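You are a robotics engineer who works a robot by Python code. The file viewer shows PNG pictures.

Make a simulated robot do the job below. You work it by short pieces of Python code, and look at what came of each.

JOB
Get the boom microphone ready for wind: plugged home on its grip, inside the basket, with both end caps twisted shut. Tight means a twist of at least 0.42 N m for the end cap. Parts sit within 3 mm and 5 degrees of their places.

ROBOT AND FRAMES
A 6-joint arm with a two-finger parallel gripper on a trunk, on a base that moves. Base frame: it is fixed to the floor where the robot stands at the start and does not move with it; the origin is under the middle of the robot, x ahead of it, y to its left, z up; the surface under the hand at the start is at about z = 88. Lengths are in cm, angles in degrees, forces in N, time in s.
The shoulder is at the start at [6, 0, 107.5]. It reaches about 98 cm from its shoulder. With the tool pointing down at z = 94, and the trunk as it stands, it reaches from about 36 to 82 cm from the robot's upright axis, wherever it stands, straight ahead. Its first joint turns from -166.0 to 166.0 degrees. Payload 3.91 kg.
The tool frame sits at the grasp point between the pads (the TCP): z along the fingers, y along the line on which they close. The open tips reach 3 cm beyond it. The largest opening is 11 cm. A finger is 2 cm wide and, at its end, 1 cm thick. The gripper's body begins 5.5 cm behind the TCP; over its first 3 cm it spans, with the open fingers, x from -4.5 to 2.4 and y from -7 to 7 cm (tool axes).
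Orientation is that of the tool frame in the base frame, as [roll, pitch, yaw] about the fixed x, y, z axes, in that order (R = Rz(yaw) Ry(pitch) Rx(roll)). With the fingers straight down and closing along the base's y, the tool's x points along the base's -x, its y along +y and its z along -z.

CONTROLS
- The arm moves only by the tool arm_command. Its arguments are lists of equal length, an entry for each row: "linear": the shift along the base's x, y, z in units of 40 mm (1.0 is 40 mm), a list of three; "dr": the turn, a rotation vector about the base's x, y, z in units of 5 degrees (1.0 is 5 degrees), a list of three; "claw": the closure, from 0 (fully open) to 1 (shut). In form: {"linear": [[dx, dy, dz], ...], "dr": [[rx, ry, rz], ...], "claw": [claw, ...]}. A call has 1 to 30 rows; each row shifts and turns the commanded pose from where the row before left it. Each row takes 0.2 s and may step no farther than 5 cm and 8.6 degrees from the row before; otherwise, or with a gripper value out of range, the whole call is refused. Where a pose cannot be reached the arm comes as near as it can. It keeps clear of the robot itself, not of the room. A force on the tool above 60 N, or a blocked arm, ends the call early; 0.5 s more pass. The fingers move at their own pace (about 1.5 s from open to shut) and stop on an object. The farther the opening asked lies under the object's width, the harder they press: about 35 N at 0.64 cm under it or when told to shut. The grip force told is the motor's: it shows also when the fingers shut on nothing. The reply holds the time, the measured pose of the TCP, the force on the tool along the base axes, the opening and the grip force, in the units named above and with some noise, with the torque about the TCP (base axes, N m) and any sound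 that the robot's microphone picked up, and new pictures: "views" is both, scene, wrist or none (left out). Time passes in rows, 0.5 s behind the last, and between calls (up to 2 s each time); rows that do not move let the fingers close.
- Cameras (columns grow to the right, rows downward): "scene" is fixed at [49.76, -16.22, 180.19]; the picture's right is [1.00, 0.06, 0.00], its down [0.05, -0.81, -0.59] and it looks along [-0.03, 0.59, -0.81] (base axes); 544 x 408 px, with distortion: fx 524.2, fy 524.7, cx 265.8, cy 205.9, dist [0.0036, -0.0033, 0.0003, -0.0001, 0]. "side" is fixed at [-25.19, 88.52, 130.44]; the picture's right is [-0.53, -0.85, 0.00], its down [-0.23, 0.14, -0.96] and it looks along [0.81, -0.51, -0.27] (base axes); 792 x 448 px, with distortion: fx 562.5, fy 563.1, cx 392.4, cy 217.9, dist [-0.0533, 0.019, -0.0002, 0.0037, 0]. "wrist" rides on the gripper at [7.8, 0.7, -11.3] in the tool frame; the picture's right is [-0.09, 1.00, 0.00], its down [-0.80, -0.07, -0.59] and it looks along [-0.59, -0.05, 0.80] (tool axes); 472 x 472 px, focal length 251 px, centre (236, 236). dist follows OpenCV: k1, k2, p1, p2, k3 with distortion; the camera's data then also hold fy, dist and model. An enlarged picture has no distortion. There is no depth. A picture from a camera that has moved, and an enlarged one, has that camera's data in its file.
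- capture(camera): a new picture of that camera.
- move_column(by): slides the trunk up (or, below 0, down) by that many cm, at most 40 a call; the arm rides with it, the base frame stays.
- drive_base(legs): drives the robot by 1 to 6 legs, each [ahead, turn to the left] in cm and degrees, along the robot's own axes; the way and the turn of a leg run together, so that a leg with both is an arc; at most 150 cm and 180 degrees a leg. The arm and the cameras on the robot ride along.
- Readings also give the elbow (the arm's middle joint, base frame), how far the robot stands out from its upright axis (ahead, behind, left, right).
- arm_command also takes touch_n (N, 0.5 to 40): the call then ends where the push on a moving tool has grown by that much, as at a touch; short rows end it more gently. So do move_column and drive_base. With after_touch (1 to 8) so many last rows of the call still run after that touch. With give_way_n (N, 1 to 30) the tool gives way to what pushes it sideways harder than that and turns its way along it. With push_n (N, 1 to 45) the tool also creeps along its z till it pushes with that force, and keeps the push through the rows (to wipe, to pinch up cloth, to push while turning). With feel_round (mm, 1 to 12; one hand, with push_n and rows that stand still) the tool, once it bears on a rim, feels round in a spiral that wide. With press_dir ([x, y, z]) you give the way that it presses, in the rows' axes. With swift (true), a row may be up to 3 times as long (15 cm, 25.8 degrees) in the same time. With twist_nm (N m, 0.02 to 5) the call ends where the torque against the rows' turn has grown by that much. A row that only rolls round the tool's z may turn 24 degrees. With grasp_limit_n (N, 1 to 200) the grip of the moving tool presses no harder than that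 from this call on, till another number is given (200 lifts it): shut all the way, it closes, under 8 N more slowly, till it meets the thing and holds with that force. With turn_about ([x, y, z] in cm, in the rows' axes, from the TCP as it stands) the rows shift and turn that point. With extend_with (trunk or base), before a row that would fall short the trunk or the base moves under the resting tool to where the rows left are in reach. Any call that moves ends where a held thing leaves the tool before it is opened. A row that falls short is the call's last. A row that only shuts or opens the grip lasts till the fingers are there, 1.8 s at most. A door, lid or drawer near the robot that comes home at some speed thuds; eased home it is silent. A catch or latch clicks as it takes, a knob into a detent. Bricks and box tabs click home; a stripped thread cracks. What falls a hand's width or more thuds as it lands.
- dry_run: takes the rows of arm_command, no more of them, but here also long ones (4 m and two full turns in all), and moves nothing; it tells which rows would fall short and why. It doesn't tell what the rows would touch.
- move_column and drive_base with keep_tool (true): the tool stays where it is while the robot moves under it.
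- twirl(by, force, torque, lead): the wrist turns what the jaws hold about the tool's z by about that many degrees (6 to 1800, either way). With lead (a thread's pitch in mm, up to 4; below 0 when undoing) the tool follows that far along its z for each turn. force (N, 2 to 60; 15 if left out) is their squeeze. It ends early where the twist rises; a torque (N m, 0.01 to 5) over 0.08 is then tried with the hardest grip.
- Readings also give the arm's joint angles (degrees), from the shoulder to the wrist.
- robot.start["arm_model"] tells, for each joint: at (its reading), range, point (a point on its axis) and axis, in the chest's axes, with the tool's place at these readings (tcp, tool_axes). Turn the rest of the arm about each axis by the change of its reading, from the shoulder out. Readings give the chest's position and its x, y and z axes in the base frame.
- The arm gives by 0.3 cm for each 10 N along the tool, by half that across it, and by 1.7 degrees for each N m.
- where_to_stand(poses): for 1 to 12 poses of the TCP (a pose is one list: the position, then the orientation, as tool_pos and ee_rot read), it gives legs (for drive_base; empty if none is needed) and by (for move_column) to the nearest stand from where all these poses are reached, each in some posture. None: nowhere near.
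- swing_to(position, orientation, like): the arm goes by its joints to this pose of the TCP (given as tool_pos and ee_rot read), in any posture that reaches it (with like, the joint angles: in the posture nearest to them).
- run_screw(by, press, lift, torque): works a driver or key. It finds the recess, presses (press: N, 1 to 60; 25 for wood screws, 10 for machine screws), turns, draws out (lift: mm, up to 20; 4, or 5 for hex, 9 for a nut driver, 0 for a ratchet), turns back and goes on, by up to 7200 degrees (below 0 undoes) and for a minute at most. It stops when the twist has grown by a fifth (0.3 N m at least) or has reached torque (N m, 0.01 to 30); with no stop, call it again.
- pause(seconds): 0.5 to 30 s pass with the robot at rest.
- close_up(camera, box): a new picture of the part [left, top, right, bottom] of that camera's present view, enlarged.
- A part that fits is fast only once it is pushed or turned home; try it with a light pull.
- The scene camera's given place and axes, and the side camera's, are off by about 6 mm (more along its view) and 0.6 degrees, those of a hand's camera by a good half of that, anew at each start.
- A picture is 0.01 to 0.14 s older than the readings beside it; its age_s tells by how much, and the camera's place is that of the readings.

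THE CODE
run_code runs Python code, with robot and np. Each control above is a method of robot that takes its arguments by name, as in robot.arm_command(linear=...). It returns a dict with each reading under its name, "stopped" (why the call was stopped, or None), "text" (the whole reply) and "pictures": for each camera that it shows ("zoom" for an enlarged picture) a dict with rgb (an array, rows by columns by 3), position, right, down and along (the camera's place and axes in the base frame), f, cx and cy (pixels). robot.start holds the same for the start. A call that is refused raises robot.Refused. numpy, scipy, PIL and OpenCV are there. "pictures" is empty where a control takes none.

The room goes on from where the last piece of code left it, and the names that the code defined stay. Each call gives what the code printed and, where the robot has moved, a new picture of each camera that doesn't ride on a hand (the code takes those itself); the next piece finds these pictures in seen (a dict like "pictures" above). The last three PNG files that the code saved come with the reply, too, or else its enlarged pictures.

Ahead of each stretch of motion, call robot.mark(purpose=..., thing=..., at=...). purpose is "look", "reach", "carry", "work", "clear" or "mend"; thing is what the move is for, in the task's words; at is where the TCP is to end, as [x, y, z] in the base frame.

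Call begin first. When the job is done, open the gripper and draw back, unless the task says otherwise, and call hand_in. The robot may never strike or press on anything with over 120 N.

Request:
begin()

```text
The code runs in /workdir/runs/start0.
t: 0.0
tool_pos: [23.67, 35.78, 127.04]
ee_rot: [180.0, 0.0, -180.0]
wrist_force: [-0.2, 0.5, 0.4]
moment: [0.04, 0.02, 0.0]
finger_gap: 10.99
gripper_force: 0.0
joint angles: [-63.7, -1.5, 0.0, 97.4, 0.0, 84.1, 63.7]
elbow: [7.02, 2.63, 147.66]
trunk travel left (down, up): [-50.0, 11.0]
robot x, y, heading: [-0.33, -0.09, 0.2]
stands out: [28.9, 26.0, 42.8, 26.3]
chest position: [0.02, 0.14, 107.54]
chest axes: [[1.0, 0.0, 0.0], [0.0, 1.0, -0.0001], [0.0, 0.0001, 1.0]]
at 0 s; pictures: scene, side
```

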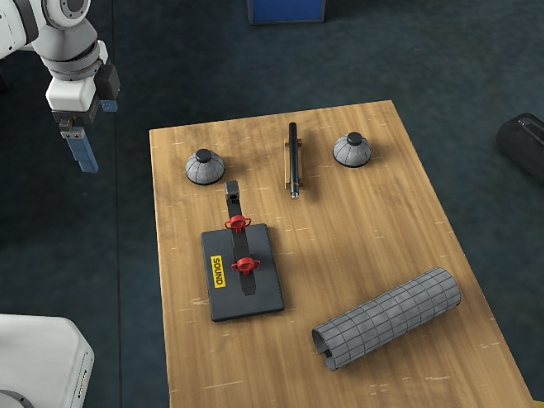

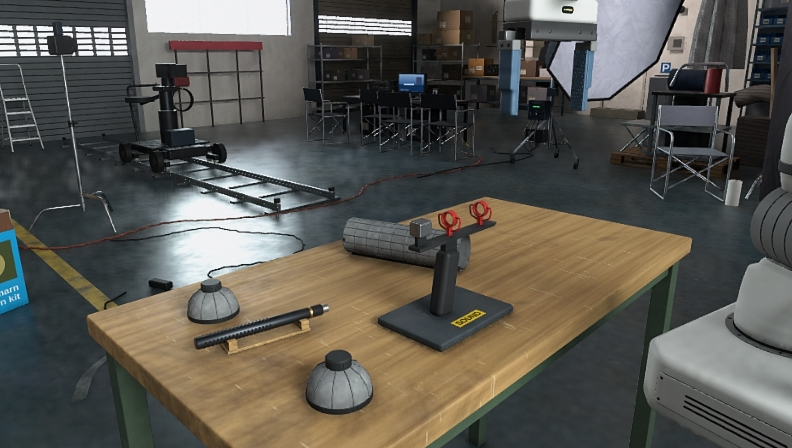

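```python
import numpy as np, cv2
from PIL import Image
print(robot.start.keys())
for k,v in robot.start.items():
    if k not in('pictures',): print(k, v)
for k,p in robot.start['pictures'].items():
    print(k,{a:b for a,b in p.items() if a!='rgb'})
def save(p,name): Image.fromarray(p['rgb']).save(name)
Z={}
def zoom(cam,box,name):
    r=robot.close_up(camera=cam,box=box); p=r['pictures']['zoom']; Z[name]=p; save(p,name+'.png'); print(name,p['rgb'].shape,{a:b for a,b in p.items() if a!='rgb'}); return p
zoom('scene',[180,165,300,330],'s_grip')
zoom('side',[370,180,530,360],'d_grip')
zoom('side',[180,265,390,425],'d_mic')
```

```text
dict_keys(['stopped', 'text', 't', 'tool_pos', 'ee_rot', 'wrist_force', 'moment', 'finger_gap', 'gripper_force', 'joint angles', 'elbow', 'trunk travel left (down, up)', 'robot x, y, heading', 'stands out', 'chest position', 'chest axes', 'pictures', 'arm_model'])
stopped None
text t: 0.0
tool_pos: [23.67, 35.78, 127.04]
ee_rot: [180.0, 0.0, -180.0]
wrist_force: [-0.2, 0.5, 0.4]
moment: [0.04, 0.02, 0.0]
finger_gap: 10.99
gripper_force: 0.0
joint angles: [-63.7, -1.5, 0.0, 97.4, 0.0, 84.1, 63.7]
elbow: [7.02, 2.63, 147.66]
trunk travel left (down, up): [-50.0, 11.0]
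robot x, y, heading: [-0.33, -0.09, 0.2]
stands out: [28.9, 26.0, 42.8, 26.3]
chest position: [0.02, 0.14, 107.54]
chest axes: [[1.0, 0.0, 0.0], [0.0, 1.0, -0.0001], [0.0, 0.0001, 1.0]]
t 0.0
tool_pos [23.67, 35.78, 127.04]
ee_rot [180.0, 0.0, -180.0]
wrist_force [-0.2, 0.5, 0.4]
moment [0.04, 0.02, 0.0]
finger_gap 10.99
gripper_force 0.0
joint angles [-63.7, -1.5, 0.0, 97.4, 0.0, 84.1, 63.7]
elbow [7.02, 2.63, 147.66]
trunk travel left (down, up) [-50.0, 11.0]
robot x, y, heading [-0.33, -0.09, 0.2]
stands out [28.9, 26.0, 42.8, 26.3]
chest position [0.02, 0.14, 107.54]
chest axes [[1.0, 0.0, 0.0], [0.0, 1.0, -0.0001], [0.0, 0.0001, 1.0]]
arm_model {'at': [-63.73, -1.5, 0.0, 97.38, 0.0, 84.11, 63.73], 'range': [[-164.0, 164.0], [-84.0, 118.0], [0.0, 0.0], [2.0, 147.0], [-164.0, 164.0], [-115.0, 115.0], [-172.0, 172.0]], 'point': [[6.0, -0.01, -15.98], [6.0, -0.01, 0.02], [5.86, -0.29, 12.01], [7.21, 2.44, 40.1], [12.59, 13.35, 42.65], [23.67, 35.8, 40.07], [23.67, 35.8, 33.07]], 'axis': [[0.0, 0.0001, -1.0], [-0.8967, 0.4425, 0.0], [0.0, 0.0, 0.0], [-0.8967, 0.4425, 0.0], [0.4402, 0.892, -0.1026], [-0.8967, 0.4425, 0.0], [0.0001, 0.0001, -1.0]], 'slides': [False, False, False, False, False, False, False], 'tcp': [23.67, 35.8, 19.57], 'tool_axes': [[-1.0, -0.0001, -0.0001], [-0.0001, 1.0, 0.0001], [0.0001, 0.0001, -1.0]]}
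scene {'position': array([ 49.76, -16.22, 180.19]), 'right': array([0.9983, 0.0584, 0.    ]), 'down': array([ 0.0471, -0.8062, -0.5897]), 'along': array([-0.0344,  0.5887, -0.8076]), 'f': 524.2, 'cx': 265.8, 'cy': 205.9, 'fy': 524.7, 'dist': array([ 0.0036, -0.0033,  0.0003, -0.0001,  0.    ]), 'model': 'radial', 'age_s': 0.078}
wrist {'position': array([ 15.85,  36.4 , 138.22]), 'right': array([ 8.720e-02,  9.962e-01, -8.000e-04]), 'down': array([ 0.8007, -0.0695,  0.595 ]), 'along': array([ 0.5926, -0.0525, -0.8038]), 'f': 250.7, 'cx': 236.0, 'cy': 236.0, 'age_s': 0.048}
side {'position': array([-25.19,  88.52, 130.44]), 'right': array([-0.5343, -0.8453,  0.    ]), 'down': array([-0.2295,  0.145 , -0.9624]), 'along': array([ 0.8136, -0.5142, -0.2715]), 'f': 562.5, 'cx': 392.4, 'cy': 217.9, 'fy': 563.1, 'dist': array([-0.0533,  0.019 , -0.0002,  0.0037,  0.    ]), 'model': 'radial', 'age_s': 0.048}
s_grip (410, 544, 3) {'position': array([ 49.76, -16.22, 180.19]), 'right': array([0.9983, 0.0584, 0.    ]), 'down': array([ 0.0471, -0.8062, -0.5897]), 'along': array([-0.0344,  0.5887, -0.8076]), 'f': 1303.1, 'cx': 336.1, 'cy': 101.5, 'age_s': 0.078}
d_grip (447, 792, 3) {'position': array([-25.19,  88.52, 130.44]), 'right': array([-0.5343, -0.8453,  0.    ]), 'down': array([-0.2295,  0.145 , -0.9624]), 'along': array([ 0.8136, -0.5142, -0.2715]), 'f': 1392.9, 'cx': 253.1, 'cy': 93.7, 'age_s': 0.048}
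d_mic (447, 792, 3) {'position': array([-25.19,  88.52, 130.44]), 'right': array([-0.5343, -0.8453,  0.    ]), 'down': array([-0.2295,  0.145 , -0.9624]), 'along': array([ 0.8136, -0.5142, -0.2715]), 'f': 1539.1, 'cx': 695.5, 'cy': -128.9, 'age_s': 0.048}
at 0 s; pictures: s_grip.png, d_grip.png, d_mic.png
```

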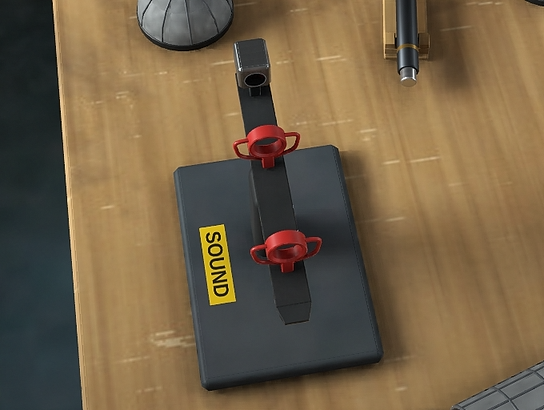

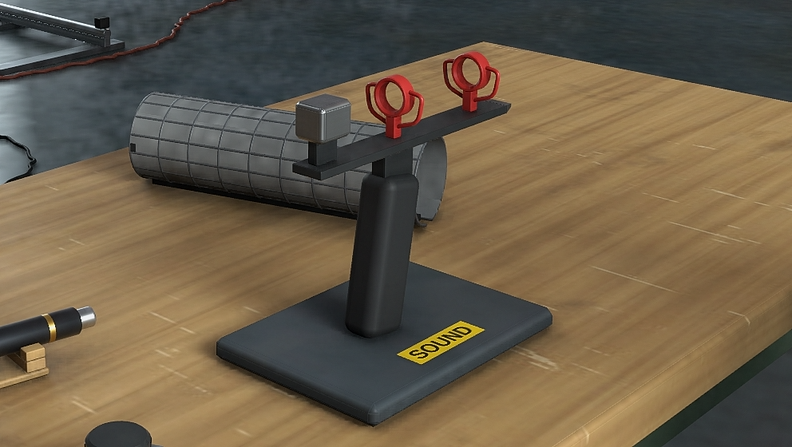

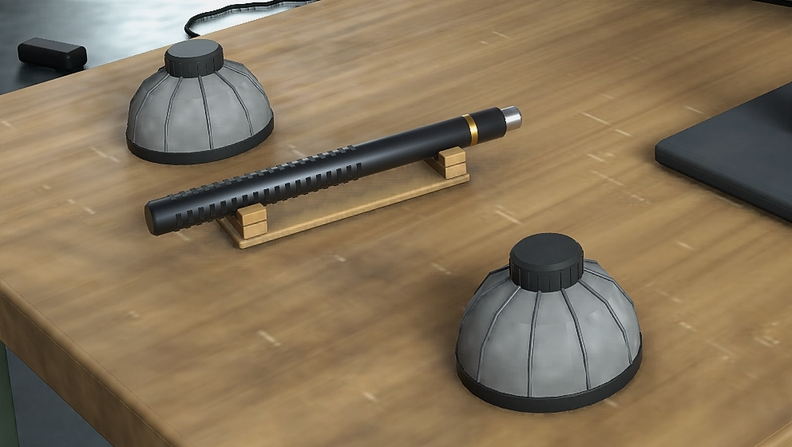

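```python
zoom('scene',[300,255,470,383],'s_bask')
zoom('scene',[297,310,388,378],'s_bask_end')
zoom('side',[335,195,495,285],'d_bask')
```

```text
s_bask (410, 544, 3) {'position': array([ 49.76, -16.22, 180.19]), 'right': array([0.9983, 0.0584, 0.    ]), 'down': array([ 0.0471, -0.8062, -0.5897]), 'along': array([-0.0344,  0.5887, -0.8076]), 'f': 1677.8, 'cx': -109.5, 'cy': -156.7, 'age_s': 0.078}
s_bask_end (410, 544, 3) {'position': array([ 49.76, -16.22, 180.19]), 'right': array([0.9983, 0.0584, 0.    ]), 'down': array([ 0.0471, -0.8062, -0.5897]), 'along': array([-0.0344,  0.5887, -0.8076]), 'f': 3134.7, 'cx': -186.7, 'cy': -619.7, 'age_s': 0.078}
d_bask (447, 792, 3) {'position': array([-25.19,  88.52, 130.44]), 'right': array([-0.5343, -0.8453,  0.    ]), 'down': array([-0.2295,  0.145 , -0.9624]), 'along': array([ 0.8136, -0.5142, -0.2715]), 'f': 2780.4, 'cx': 284.7, 'cy': 113.9, 'age_s': 0.048}
at 0 s; pictures: s_bask.png, s_bask_end.png, d_bask.png
```

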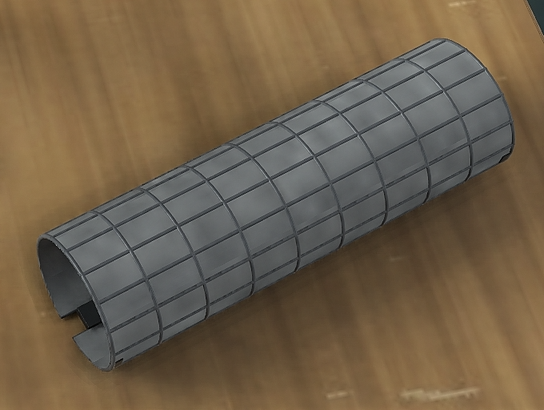

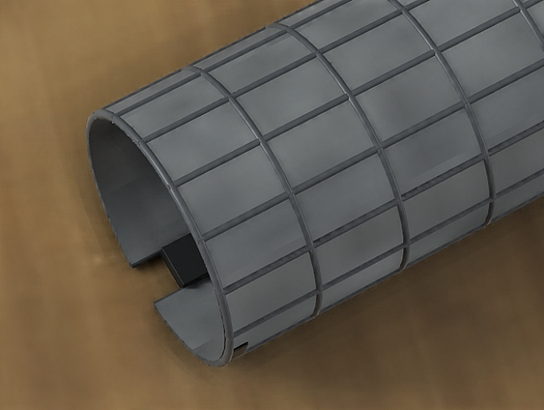

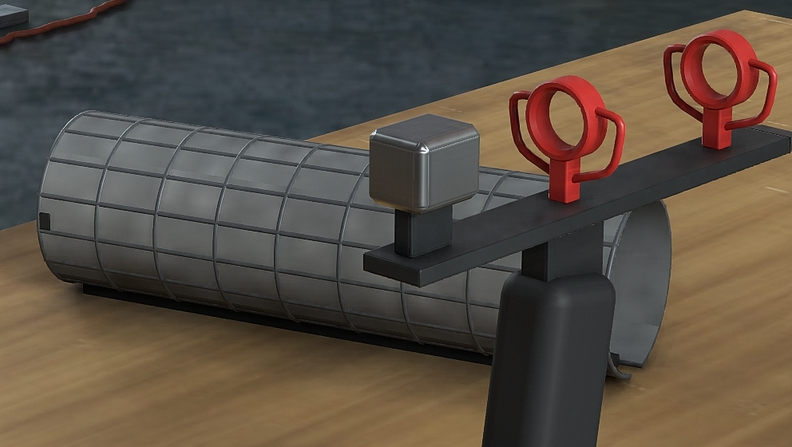

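```python
zoom('scene',[245,115,385,220],'s_mic')
zoom('scene',[175,140,281,240],'s_sock')
Image.fromarray(robot.start['pictures']['wrist']['rgb']).resize((944,944),Image.LANCZOS).save('w0.png')
```

```text
s_mic (410, 544, 3) {'position': array([ 49.76, -16.22, 180.19]), 'right': array([0.9983, 0.0584, 0.    ]), 'down': array([ 0.0471, -0.8062, -0.5897]), 'along': array([-0.0344,  0.5887, -0.8076]), 'f': 2036.8, 'cx': 80.7, 'cy': 353.7, 'age_s': 0.078}
s_sock (410, 544, 3) {'position': array([ 49.76, -16.22, 180.19]), 'right': array([0.9983, 0.0584, 0.    ]), 'down': array([ 0.0471, -0.8062, -0.5897]), 'along': array([-0.0344,  0.5887, -0.8076]), 'f': 2147.8, 'cx': 426.8, 'cy': 269.8, 'age_s': 0.078}
at 0 s; pictures: s_mic.png, s_sock.png, w0.png
```

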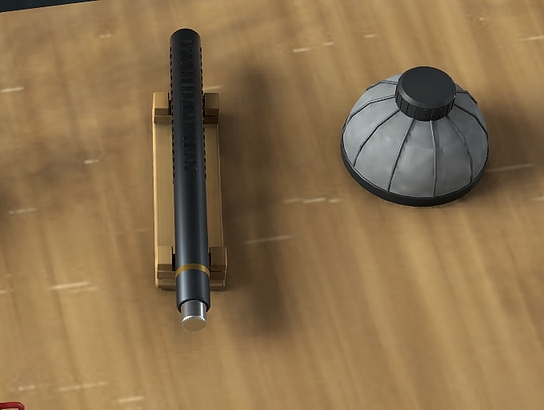

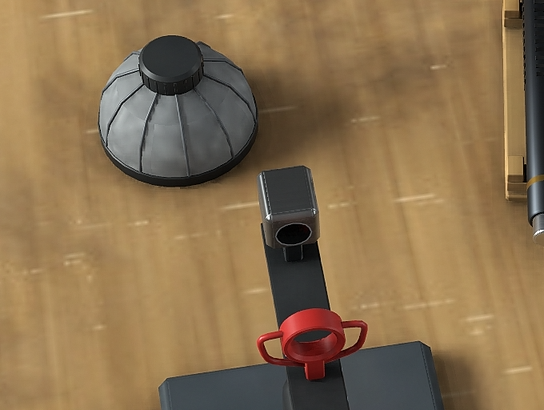

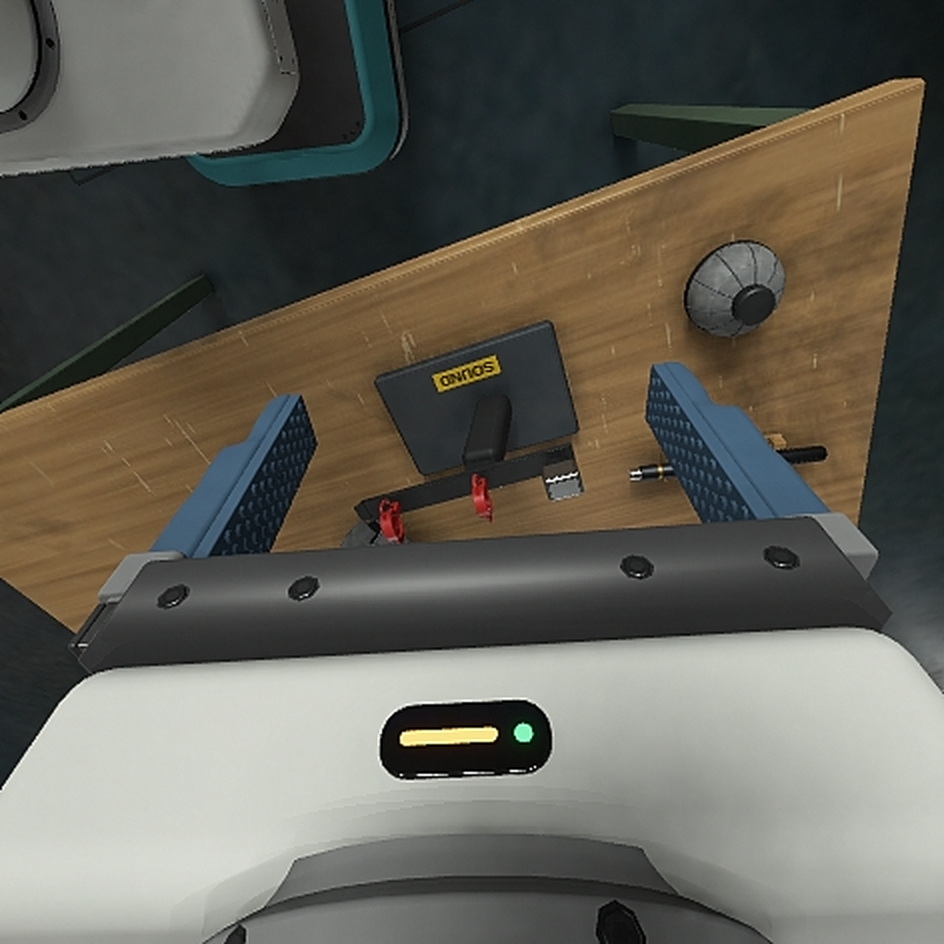

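```python
def ray(p,u,v):
    x=(u-p['cx'])/p['f']; y=(v-p['cy'])/p.get('fy',p['f'])
    if 'dist' in p and p['dist'] is not None:
        K=np.array([[p['f'],0,p['cx']],[0,p.get('fy',p['f']),p['cy']],[0,0,1]])
        x,y=cv2.undistortPoints(np.array([[[u,v]]],float),K,np.array(p['dist'],float))[0,0]
    d=x*np.array(p['right'])+y*np.array(p['down'])+np.array(p['along'])
    return np.array(p['position'],float), d/np.linalg.norm(d)
def proj(p,X):
    X=np.atleast_2d(np.array(X,float))-np.array(p['position'])
    c=np.stack([X@np.array(p['right']),X@np.array(p['down']),X@np.array(p['along'])],1)
    if 'dist' in p and p['dist'] is not None:
        K=np.array([[p['f'],0,p['cx']],[0,p.get('fy',p['f']),p['cy']],[0,0,1]])
        return cv2.projectPoints(c,np.zeros(3),np.zeros(3),K,np.array(p['dist'],float))[0][:,0]
    return np.stack([p['f']*c[:,0]/c[:,2]+p['cx'],p['f']*c[:,1]/c[:,2]+p['cy']],1)
def tri(*obs):
    A=np.zeros((3,3));b=np.zeros(3);rs=[]
    for p,u,v in obs:
        o,d=ray(p,u,v);M=np.eye(3)-np.outer(d,d);A+=M;b+=M@o;rs.append((o,M))
    X=np.linalg.solve(A,b)
    return X.round(2),[round(float(np.linalg.norm(M@(X-o))),2) for o,M in rs]
def onz(p,u,v,z):
    o,d=ray(p,u,v);return (o+d*(z-o[2])/d[2]).round(2)
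def big(p,name,box=None,s=2,grid=0):
    im=Image.fromarray(p['rgb'])
    if box is None: box=(0,0,im.width,im.height)
    im=im.crop(box).resize((int((box[2]-box[0])*s),int((box[3]-box[1])*s)),Image.BICUBIC)
    im.save(name+'.png')
zoom('side',[400,190,500,264],'d_rail')
zoom('scene',[195,172,285,240],'s_rail1')
zoom('scene',[200,236,290,304],'s_rail2')
for n in ['d_rail','s_rail1','s_rail2']: big(Z[n],n,s=2)
```

```text
d_rail (447, 792, 3) {'position': array([-25.19,  88.52, 130.44]), 'right': array([-0.5343, -0.8453,  0.    ]), 'down': array([-0.2295,  0.145 , -0.9624]), 'along': array([ 0.8136, -0.5142, -0.2715]), 'f': 3399.3, 'cx': 47.7, 'cy': 168.3, 'age_s': 0.048}
s_rail1 (410, 544, 3) {'position': array([ 49.76, -16.22, 180.19]), 'right': array([0.9983, 0.0584, 0.    ]), 'down': array([ 0.0471, -0.8062, -0.5897]), 'along': array([-0.0344,  0.5887, -0.8076]), 'f': 3160.4, 'cx': 427.4, 'cy': 204.0, 'age_s': 0.078}
s_rail2 (410, 544, 3) {'position': array([ 49.76, -16.22, 180.19]), 'right': array([0.9983, 0.0584, 0.    ]), 'down': array([ 0.0471, -0.8062, -0.5897]), 'along': array([-0.0344,  0.5887, -0.8076]), 'f': 3160.4, 'cx': 397.3, 'cy': -181.2, 'age_s': 0.078}
at 0 s; pictures: d_rail.png, s_rail1.png, s_rail2.png
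```

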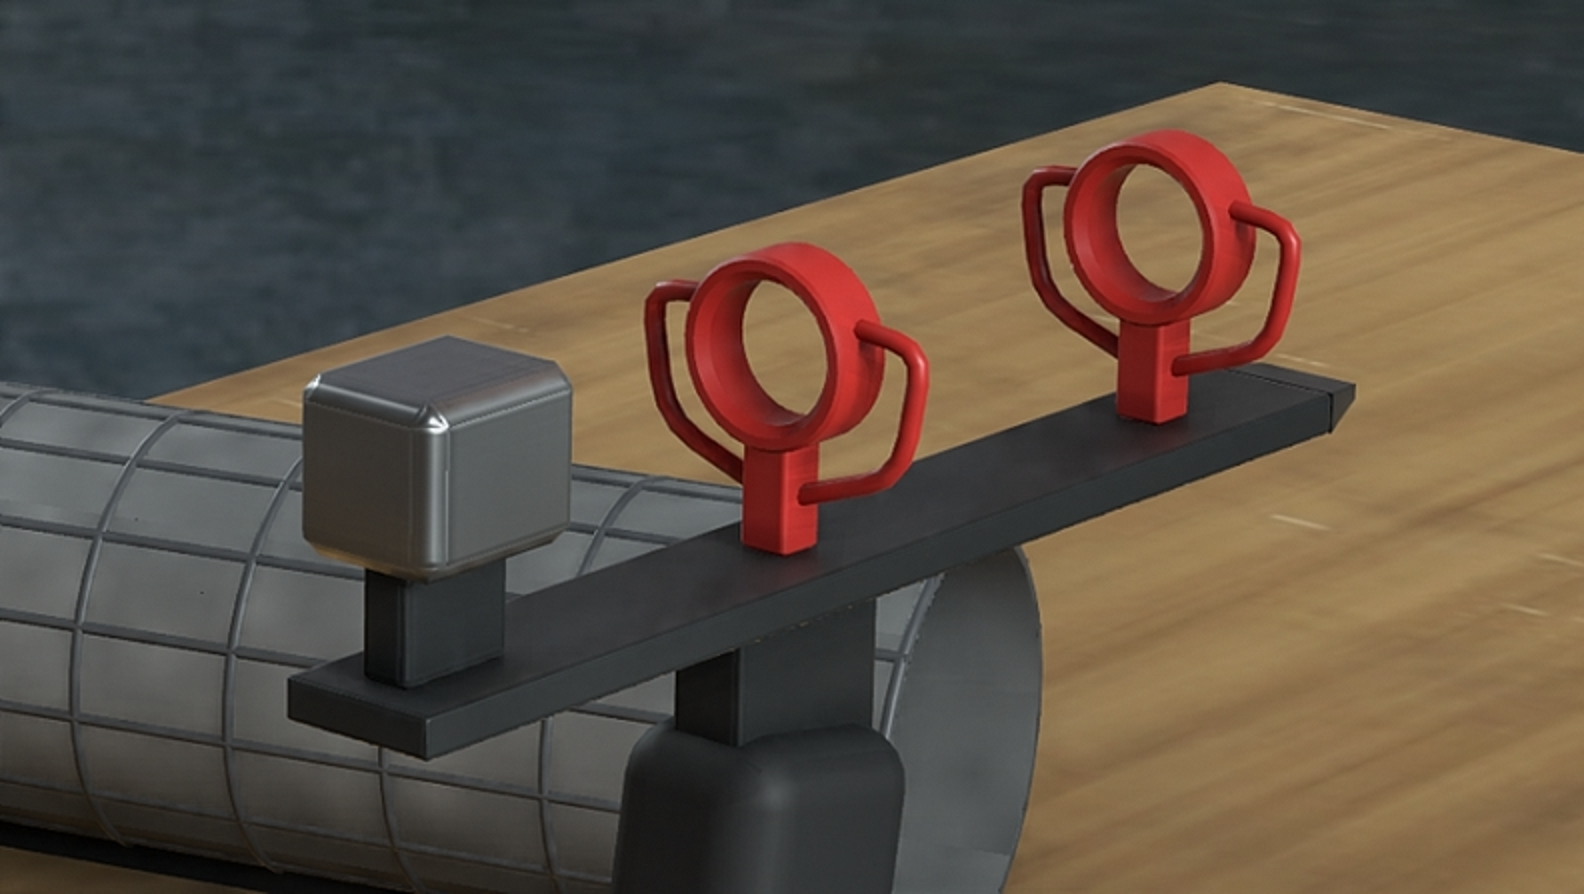

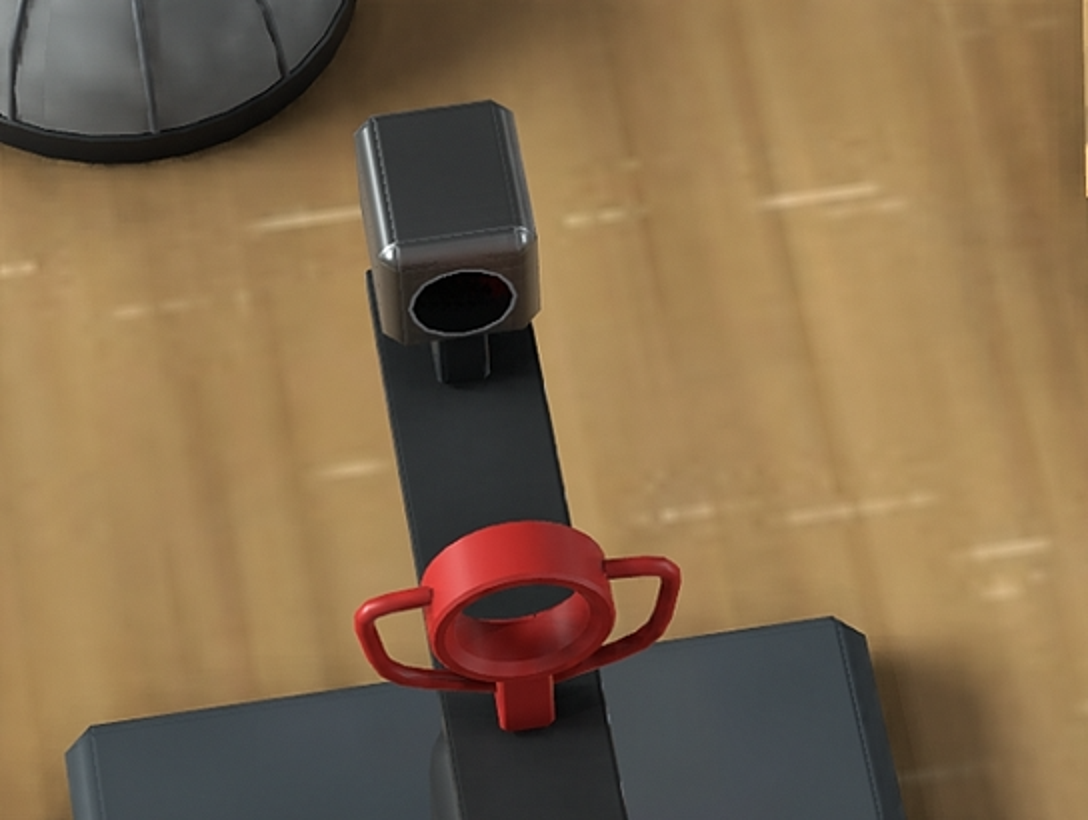

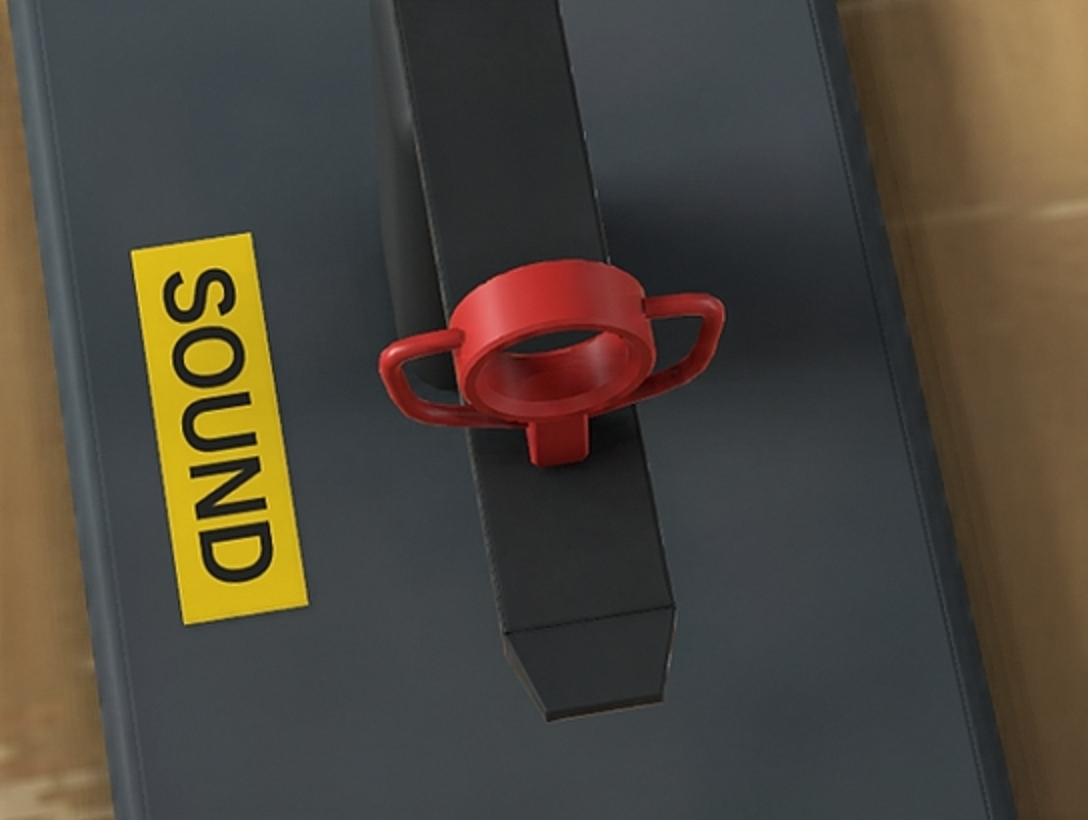

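```python
def O(n,u,v,s=2): return (Z[n],(u+0.5)/s-0.5,(v+0.5)/s-0.5)
Z['w0']=robot.start['pictures']['wrist']; Z['scene0']=robot.start['pictures']['scene']; Z['side0']=robot.start['pictures']['side']
pts={'nose_base-x':(O('d_rail',1330,393),O('s_rail2',504,633)),
'nose_tip-x':(O('d_rail',1355,385),O('s_rail2',548,714)),
'rail_back-x':(O('d_rail',427,716),O('s_rail1',367,271)),
'sock-x+y':(O('d_rail',418,403),O('s_rail1',372,118)),
'sock-x-y':(O('d_rail',553,362),O('s_rail1',396,240)),
'sock+x-y':(O('d_rail',448,337),O('s_rail1',517,226)),
'sock+x+y':(O('d_rail',320,375),O('s_rail1',490,101)),
'post1':(O('d_rail',816,544),O('s_rail1',503,729)),
'post2':(O('d_rail',1187,413),O('s_rail2',535,466)),
'labelS-x':(O('d_grip',419,365,1),O('s_rail2',132,250)),
'labelS+x':(O('d_grip',397,354,1),O('s_rail2',250,233)),
'labelD-x':(O('d_grip',486,330,1),O('s_rail2',185,624)),
'labelD+x':(O('d_grip',463,321,1),O('s_rail2',308,604)),
'cap1top':(O('d_mic',547,249,1),O('s_sock',171,58,1)),
'cap2top':(O('d_mic',194,49,1),O('s_mic',427,86,1)),
'plug':(O('d_mic',518,116,1),O('s_mic',194,323,1)),
'tabcorner':(O('side0',88,316,1),O('scene0',391,100,1)),
}
for k,v in pts.items(): print(k,tri(*v))
zoom('side',[190,290,340,375],'d_mic2')
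zoom('scene',[248,116,350,204],'s_mic2')
zoom('side',[270,345,402,420],'d_cap1')
for n in ['d_mic2','s_mic2','d_cap1']: big(Z[n],n,s=2)
```

```text
nose_base-x (array([ 43.87,  23.46, 103.16]), [0.51, 0.51])
nose_tip-x (array([ 44.54,  22.37, 102.96]), [0.49, 0.49])
rail_back-x (array([ 39.12,  42.57, 103.14]), [0.47, 0.47])
sock-x+y (array([ 39.45,  42.52, 107.02]), [0.49, 0.49])
sock-x-y (array([ 40.02,  40.15, 107.08]), [0.43, 0.43])
sock+x-y (array([ 41.75,  40.53, 107.04]), [0.42, 0.42])
sock+x+y (array([ 41.14,  42.88, 107.04]), [0.44, 0.44])
post1 (array([ 42.  ,  34.26, 103.2 ]), [0.48, 0.48])
post2 (array([ 44.06,  26.  , 103.21]), [0.49, 0.49])
labelS-x (array([36.13, 36.8 , 90.12]), [0.58, 0.58])
labelS+x (array([38.  , 37.15, 90.2 ]), [0.52, 0.52])
labelD-x (array([37.76, 29.92, 90.17]), [0.49, 0.49])
labelD+x (array([39.64, 30.35, 90.19]), [0.46, 0.46])
cap1top (array([31.87, 60.08, 94.24]), [0.45, 0.45])
cap2top (array([65.2 , 67.36, 94.11]), [0.4, 0.4])
plug (array([52.29, 51.77, 90.88]), [0.42, 0.42])
tabcorner (array([75.89, 86.39, 88.29]), [0.32, 0.32])
d_mic2 (447, 792, 3) {'position': array([-25.19,  88.52, 130.44]), 'right': array([-0.5343, -0.8453,  0.    ]), 'down': array([-0.2295,  0.145 , -0.9624]), 'along': array([ 0.8136, -0.5142, -0.2715]), 'f': 2895.9, 'cx': 1060.4, 'cy': -371.8, 'age_s': 0.048}
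s_mic2 (410, 544, 3) {'position': array([ 49.76, -16.22, 180.19]), 'right': array([0.9983, 0.0584, 0.    ]), 'down': array([ 0.0471, -0.8062, -0.5897]), 'along': array([-0.0344,  0.5887, -0.8076]), 'f': 2442.2, 'cx': 117.3, 'cy': 418.4, 'age_s': 0.078}
d_cap1 (447, 792, 3) {'position': array([-25.19,  88.52, 130.44]), 'right': array([-0.5343, -0.8453,  0.    ]), 'down': array([-0.2295,  0.145 , -0.9624]), 'along': array([ 0.8136, -0.5142, -0.2715]), 'f': 3274.1, 'cx': 729.5, 'cy': -741.1, 'age_s': 0.048}
at 0 s; pictures: d_mic2.png, s_mic2.png, d_cap1.png
```

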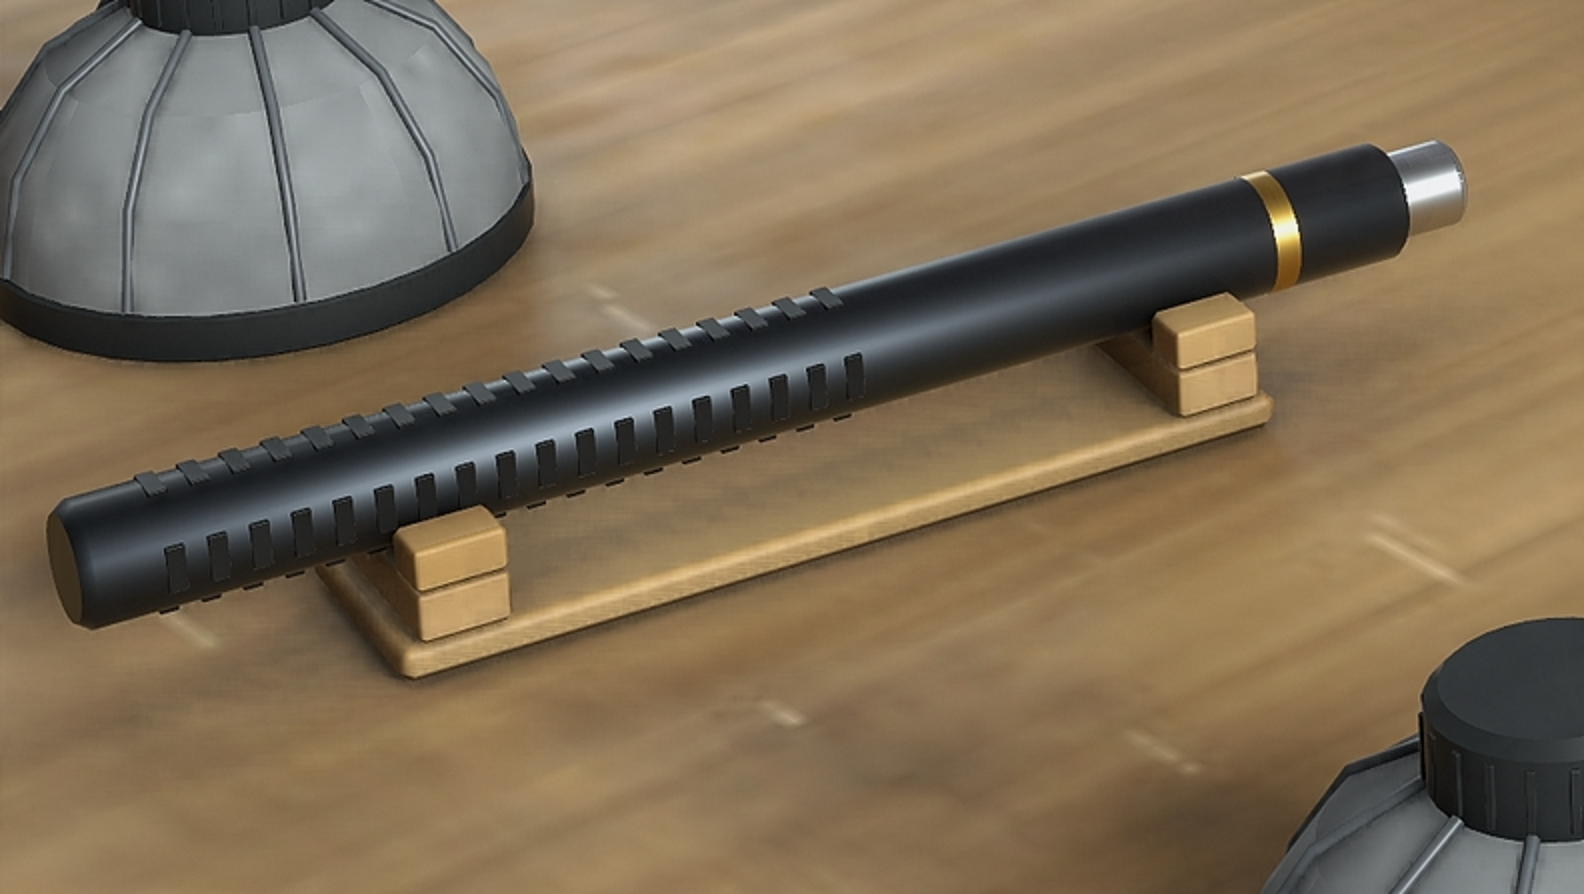

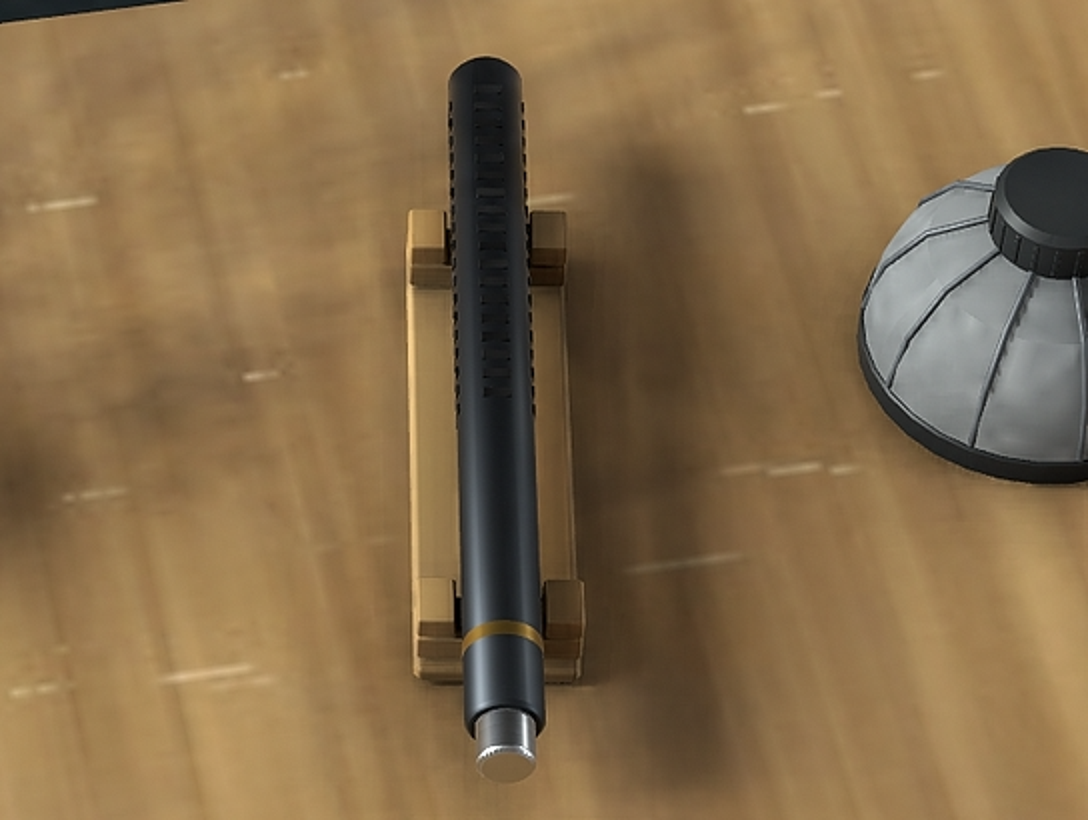

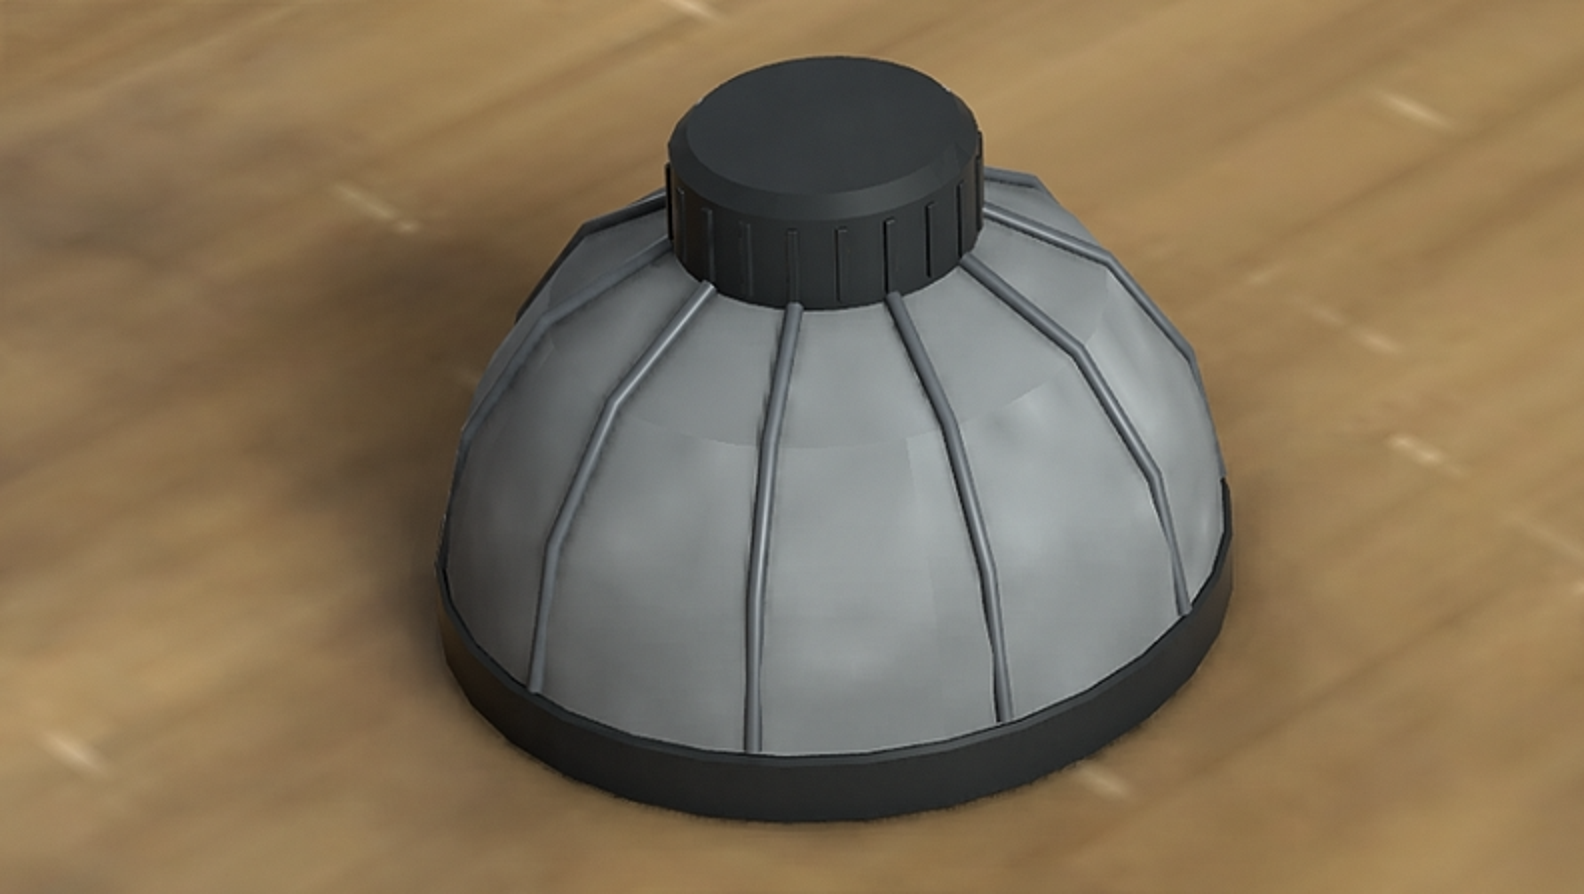

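```python
S=Z['scene0']
for uv in [(150,130),(170,407),(391,100),(535,402)]: print(uv,onz(S,*uv,88.0))
print('side corners',onz(Z['side0'],88,316,88),onz(Z['side0'],692,240,88),onz(Z['side0'],484,198,88))
zoom('scene',[290,318,381,386],'s_be1')
zoom('scene',[395,255,486,323],'s_be2')
zoom('side',[300,200,432,275],'d_be2')
def gam(n,g=0.6,s=2,box=None):
    a=(255*(Z[n]['rgb']/255.)**g).astype(np.uint8); big({'rgb':a},n,box=box,s=s)
for n in ['s_be1','s_be2','d_be2']: gam(n)
```

```text
(150, 130) [16.36 72.16 88.  ]
(170, 407) [32.04  7.81 88.  ]
(391, 100) [75.8  86.25 88.  ]
(535, 402) [94.2  12.29 88.  ]
side corners [77.25 86.55 88.  ] [ 45.74 -43.34  88.  ] [106.11 -28.88  88.  ]
s_be1 (410, 544, 3) {'position': array([ 49.76, -16.22, 180.19]), 'right': array([0.9983, 0.0584, 0.    ]), 'down': array([ 0.0471, -0.8062, -0.5897]), 'along': array([-0.0344,  0.5887, -0.8076]), 'f': 3134.7, 'cx': -144.7, 'cy': -667.5, 'age_s': 0.078}
s_be2 (410, 544, 3) {'position': array([ 49.76, -16.22, 180.19]), 'right': array([0.9983, 0.0584, 0.    ]), 'down': array([ 0.0471, -0.8062, -0.5897]), 'along': array([-0.0344,  0.5887, -0.8076]), 'f': 3134.7, 'cx': -772.2, 'cy': -291.4, 'age_s': 0.078}
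d_be2 (447, 792, 3) {'position': array([-25.19,  88.52, 130.44]), 'right': array([-0.5343, -0.8453,  0.    ]), 'down': array([-0.2295,  0.145 , -0.9624]), 'along': array([ 0.8136, -0.5142, -0.2715]), 'f': 3345.0, 'cx': 553.9, 'cy': 106.5, 'age_s': 0.048}
at 0 s; pictures: s_be1.png, s_be2.png, d_be2.png
```

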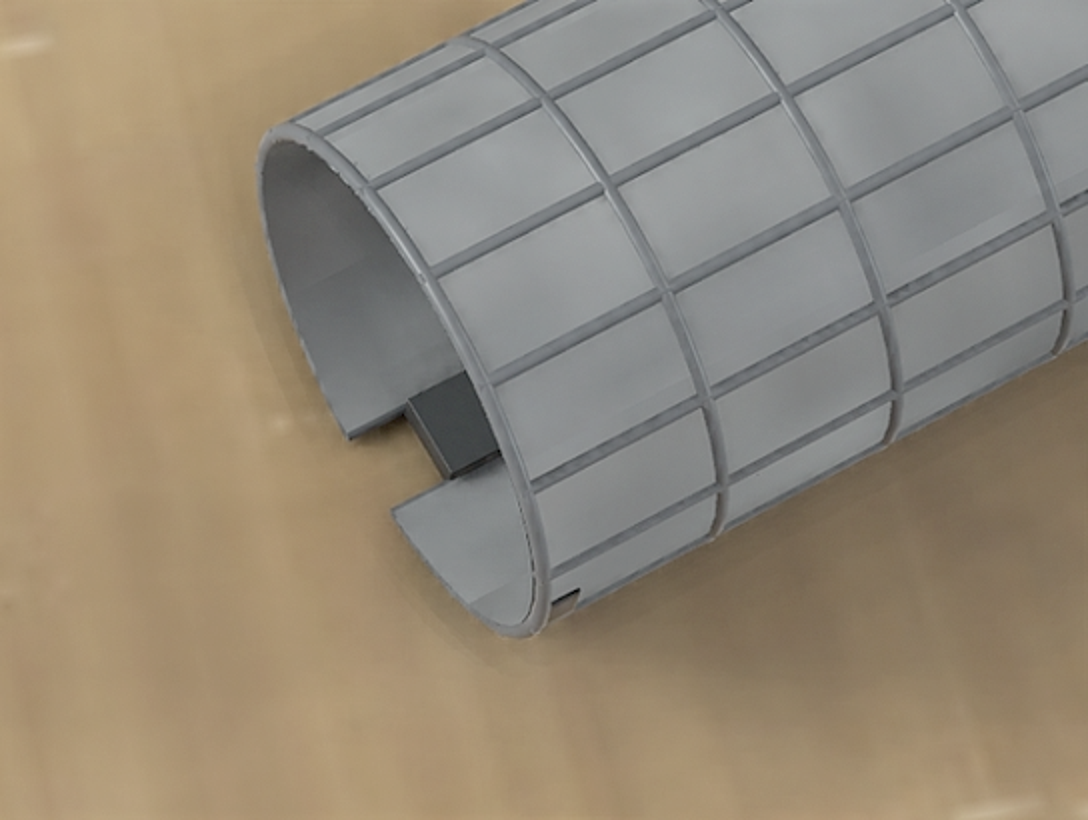

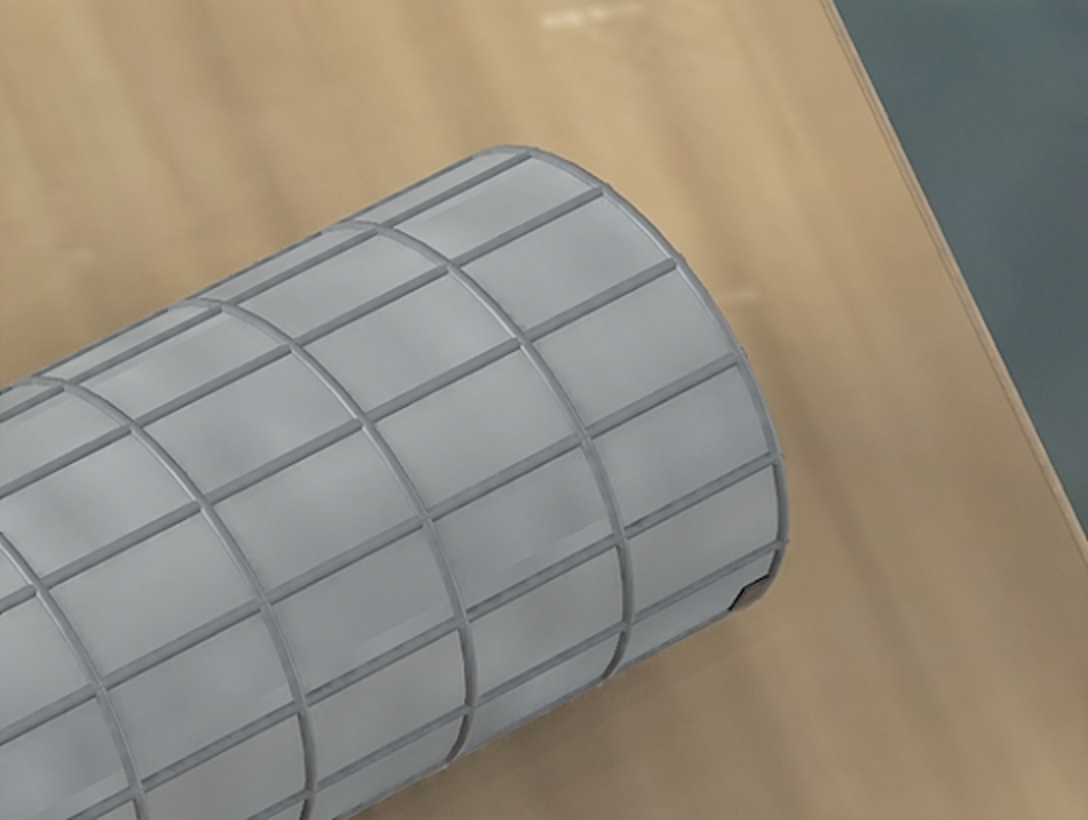

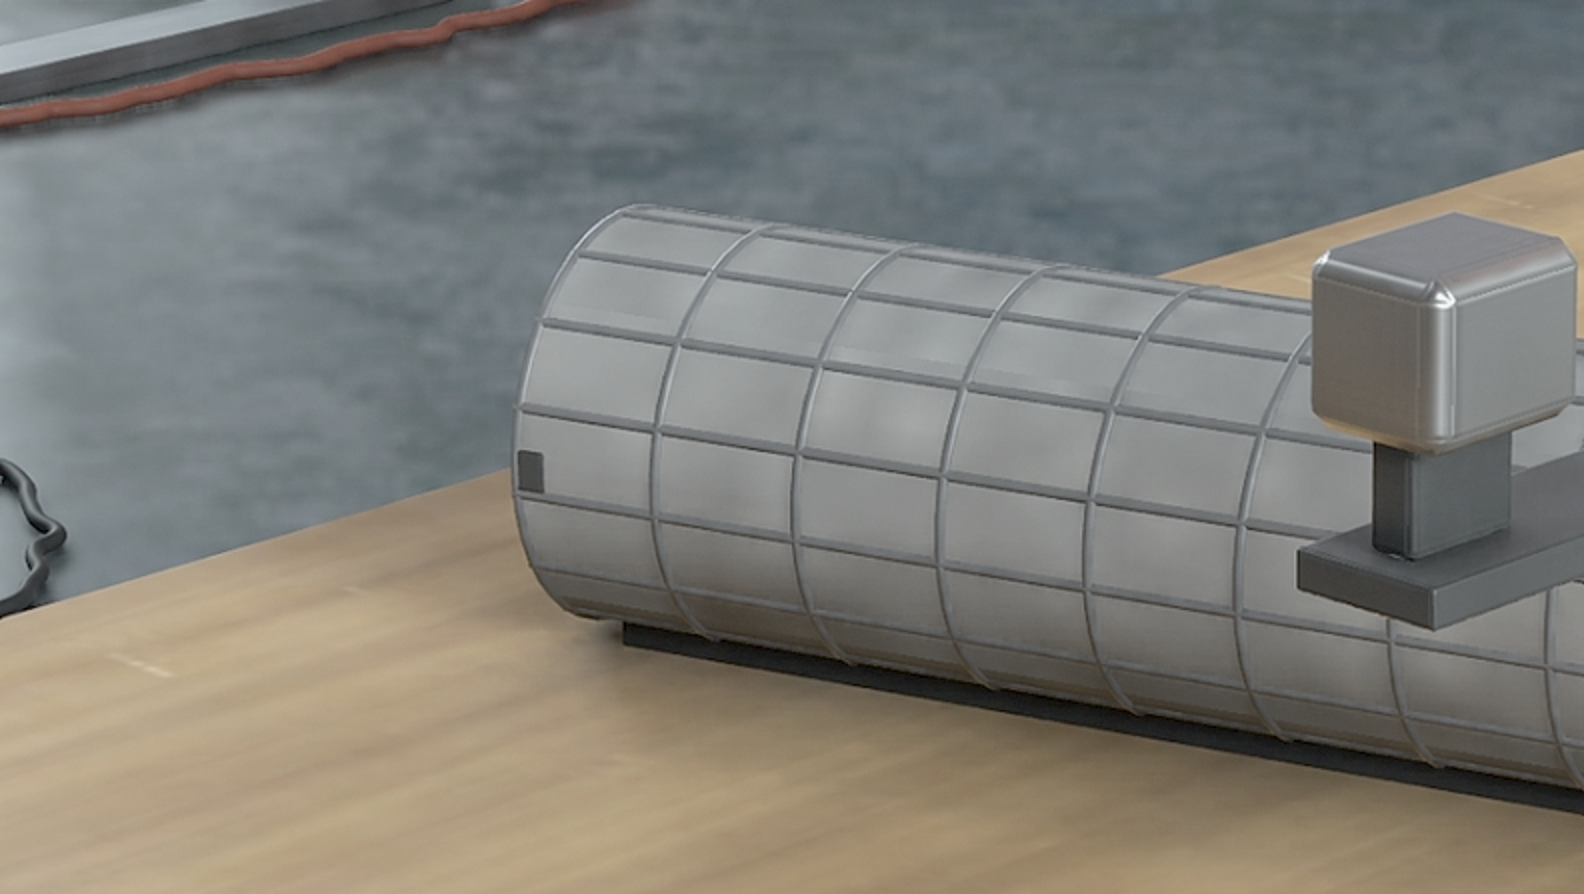

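```python
zoom('side',[560,200,792,448],'d_rob')
zoom('scene',[0,280,170,408],'s_rob')
zoom('wrist',[0,0,236,236],'w_rob')
for n in ['d_rob','s_rob','w_rob']: big(Z[n],n,s=2)
```

```text
d_rob (447, 792, 3) {'position': array([-25.19,  88.52, 130.44]), 'right': array([-0.5343, -0.8453,  0.    ]), 'down': array([-0.2295,  0.145 , -0.9624]), 'along': array([ 0.8136, -0.5142, -0.2715]), 'f': 992.1, 'cx': 42.0, 'cy': 31.9, 'age_s': 0.048}
s_rob (410, 544, 3) {'position': array([ 49.76, -16.22, 180.19]), 'right': array([0.9983, 0.0584, 0.    ]), 'down': array([ 0.0471, -0.8062, -0.5897]), 'along': array([-0.0344,  0.5887, -0.8076]), 'f': 1678.6, 'cx': 850.3, 'cy': -236.6, 'age_s': 0.078}
w_rob (472, 472, 3) {'position': array([ 15.85,  36.4 , 138.22]), 'right': array([ 8.720e-02,  9.962e-01, -8.000e-04]), 'down': array([ 0.8007, -0.0695,  0.595 ]), 'along': array([ 0.5926, -0.0525, -0.8038]), 'f': 501.5, 'cx': 472.0, 'cy': 472.0, 'age_s': 0.048}
at 0 s; pictures: d_rob.png, s_rob.png, w_rob.png
```

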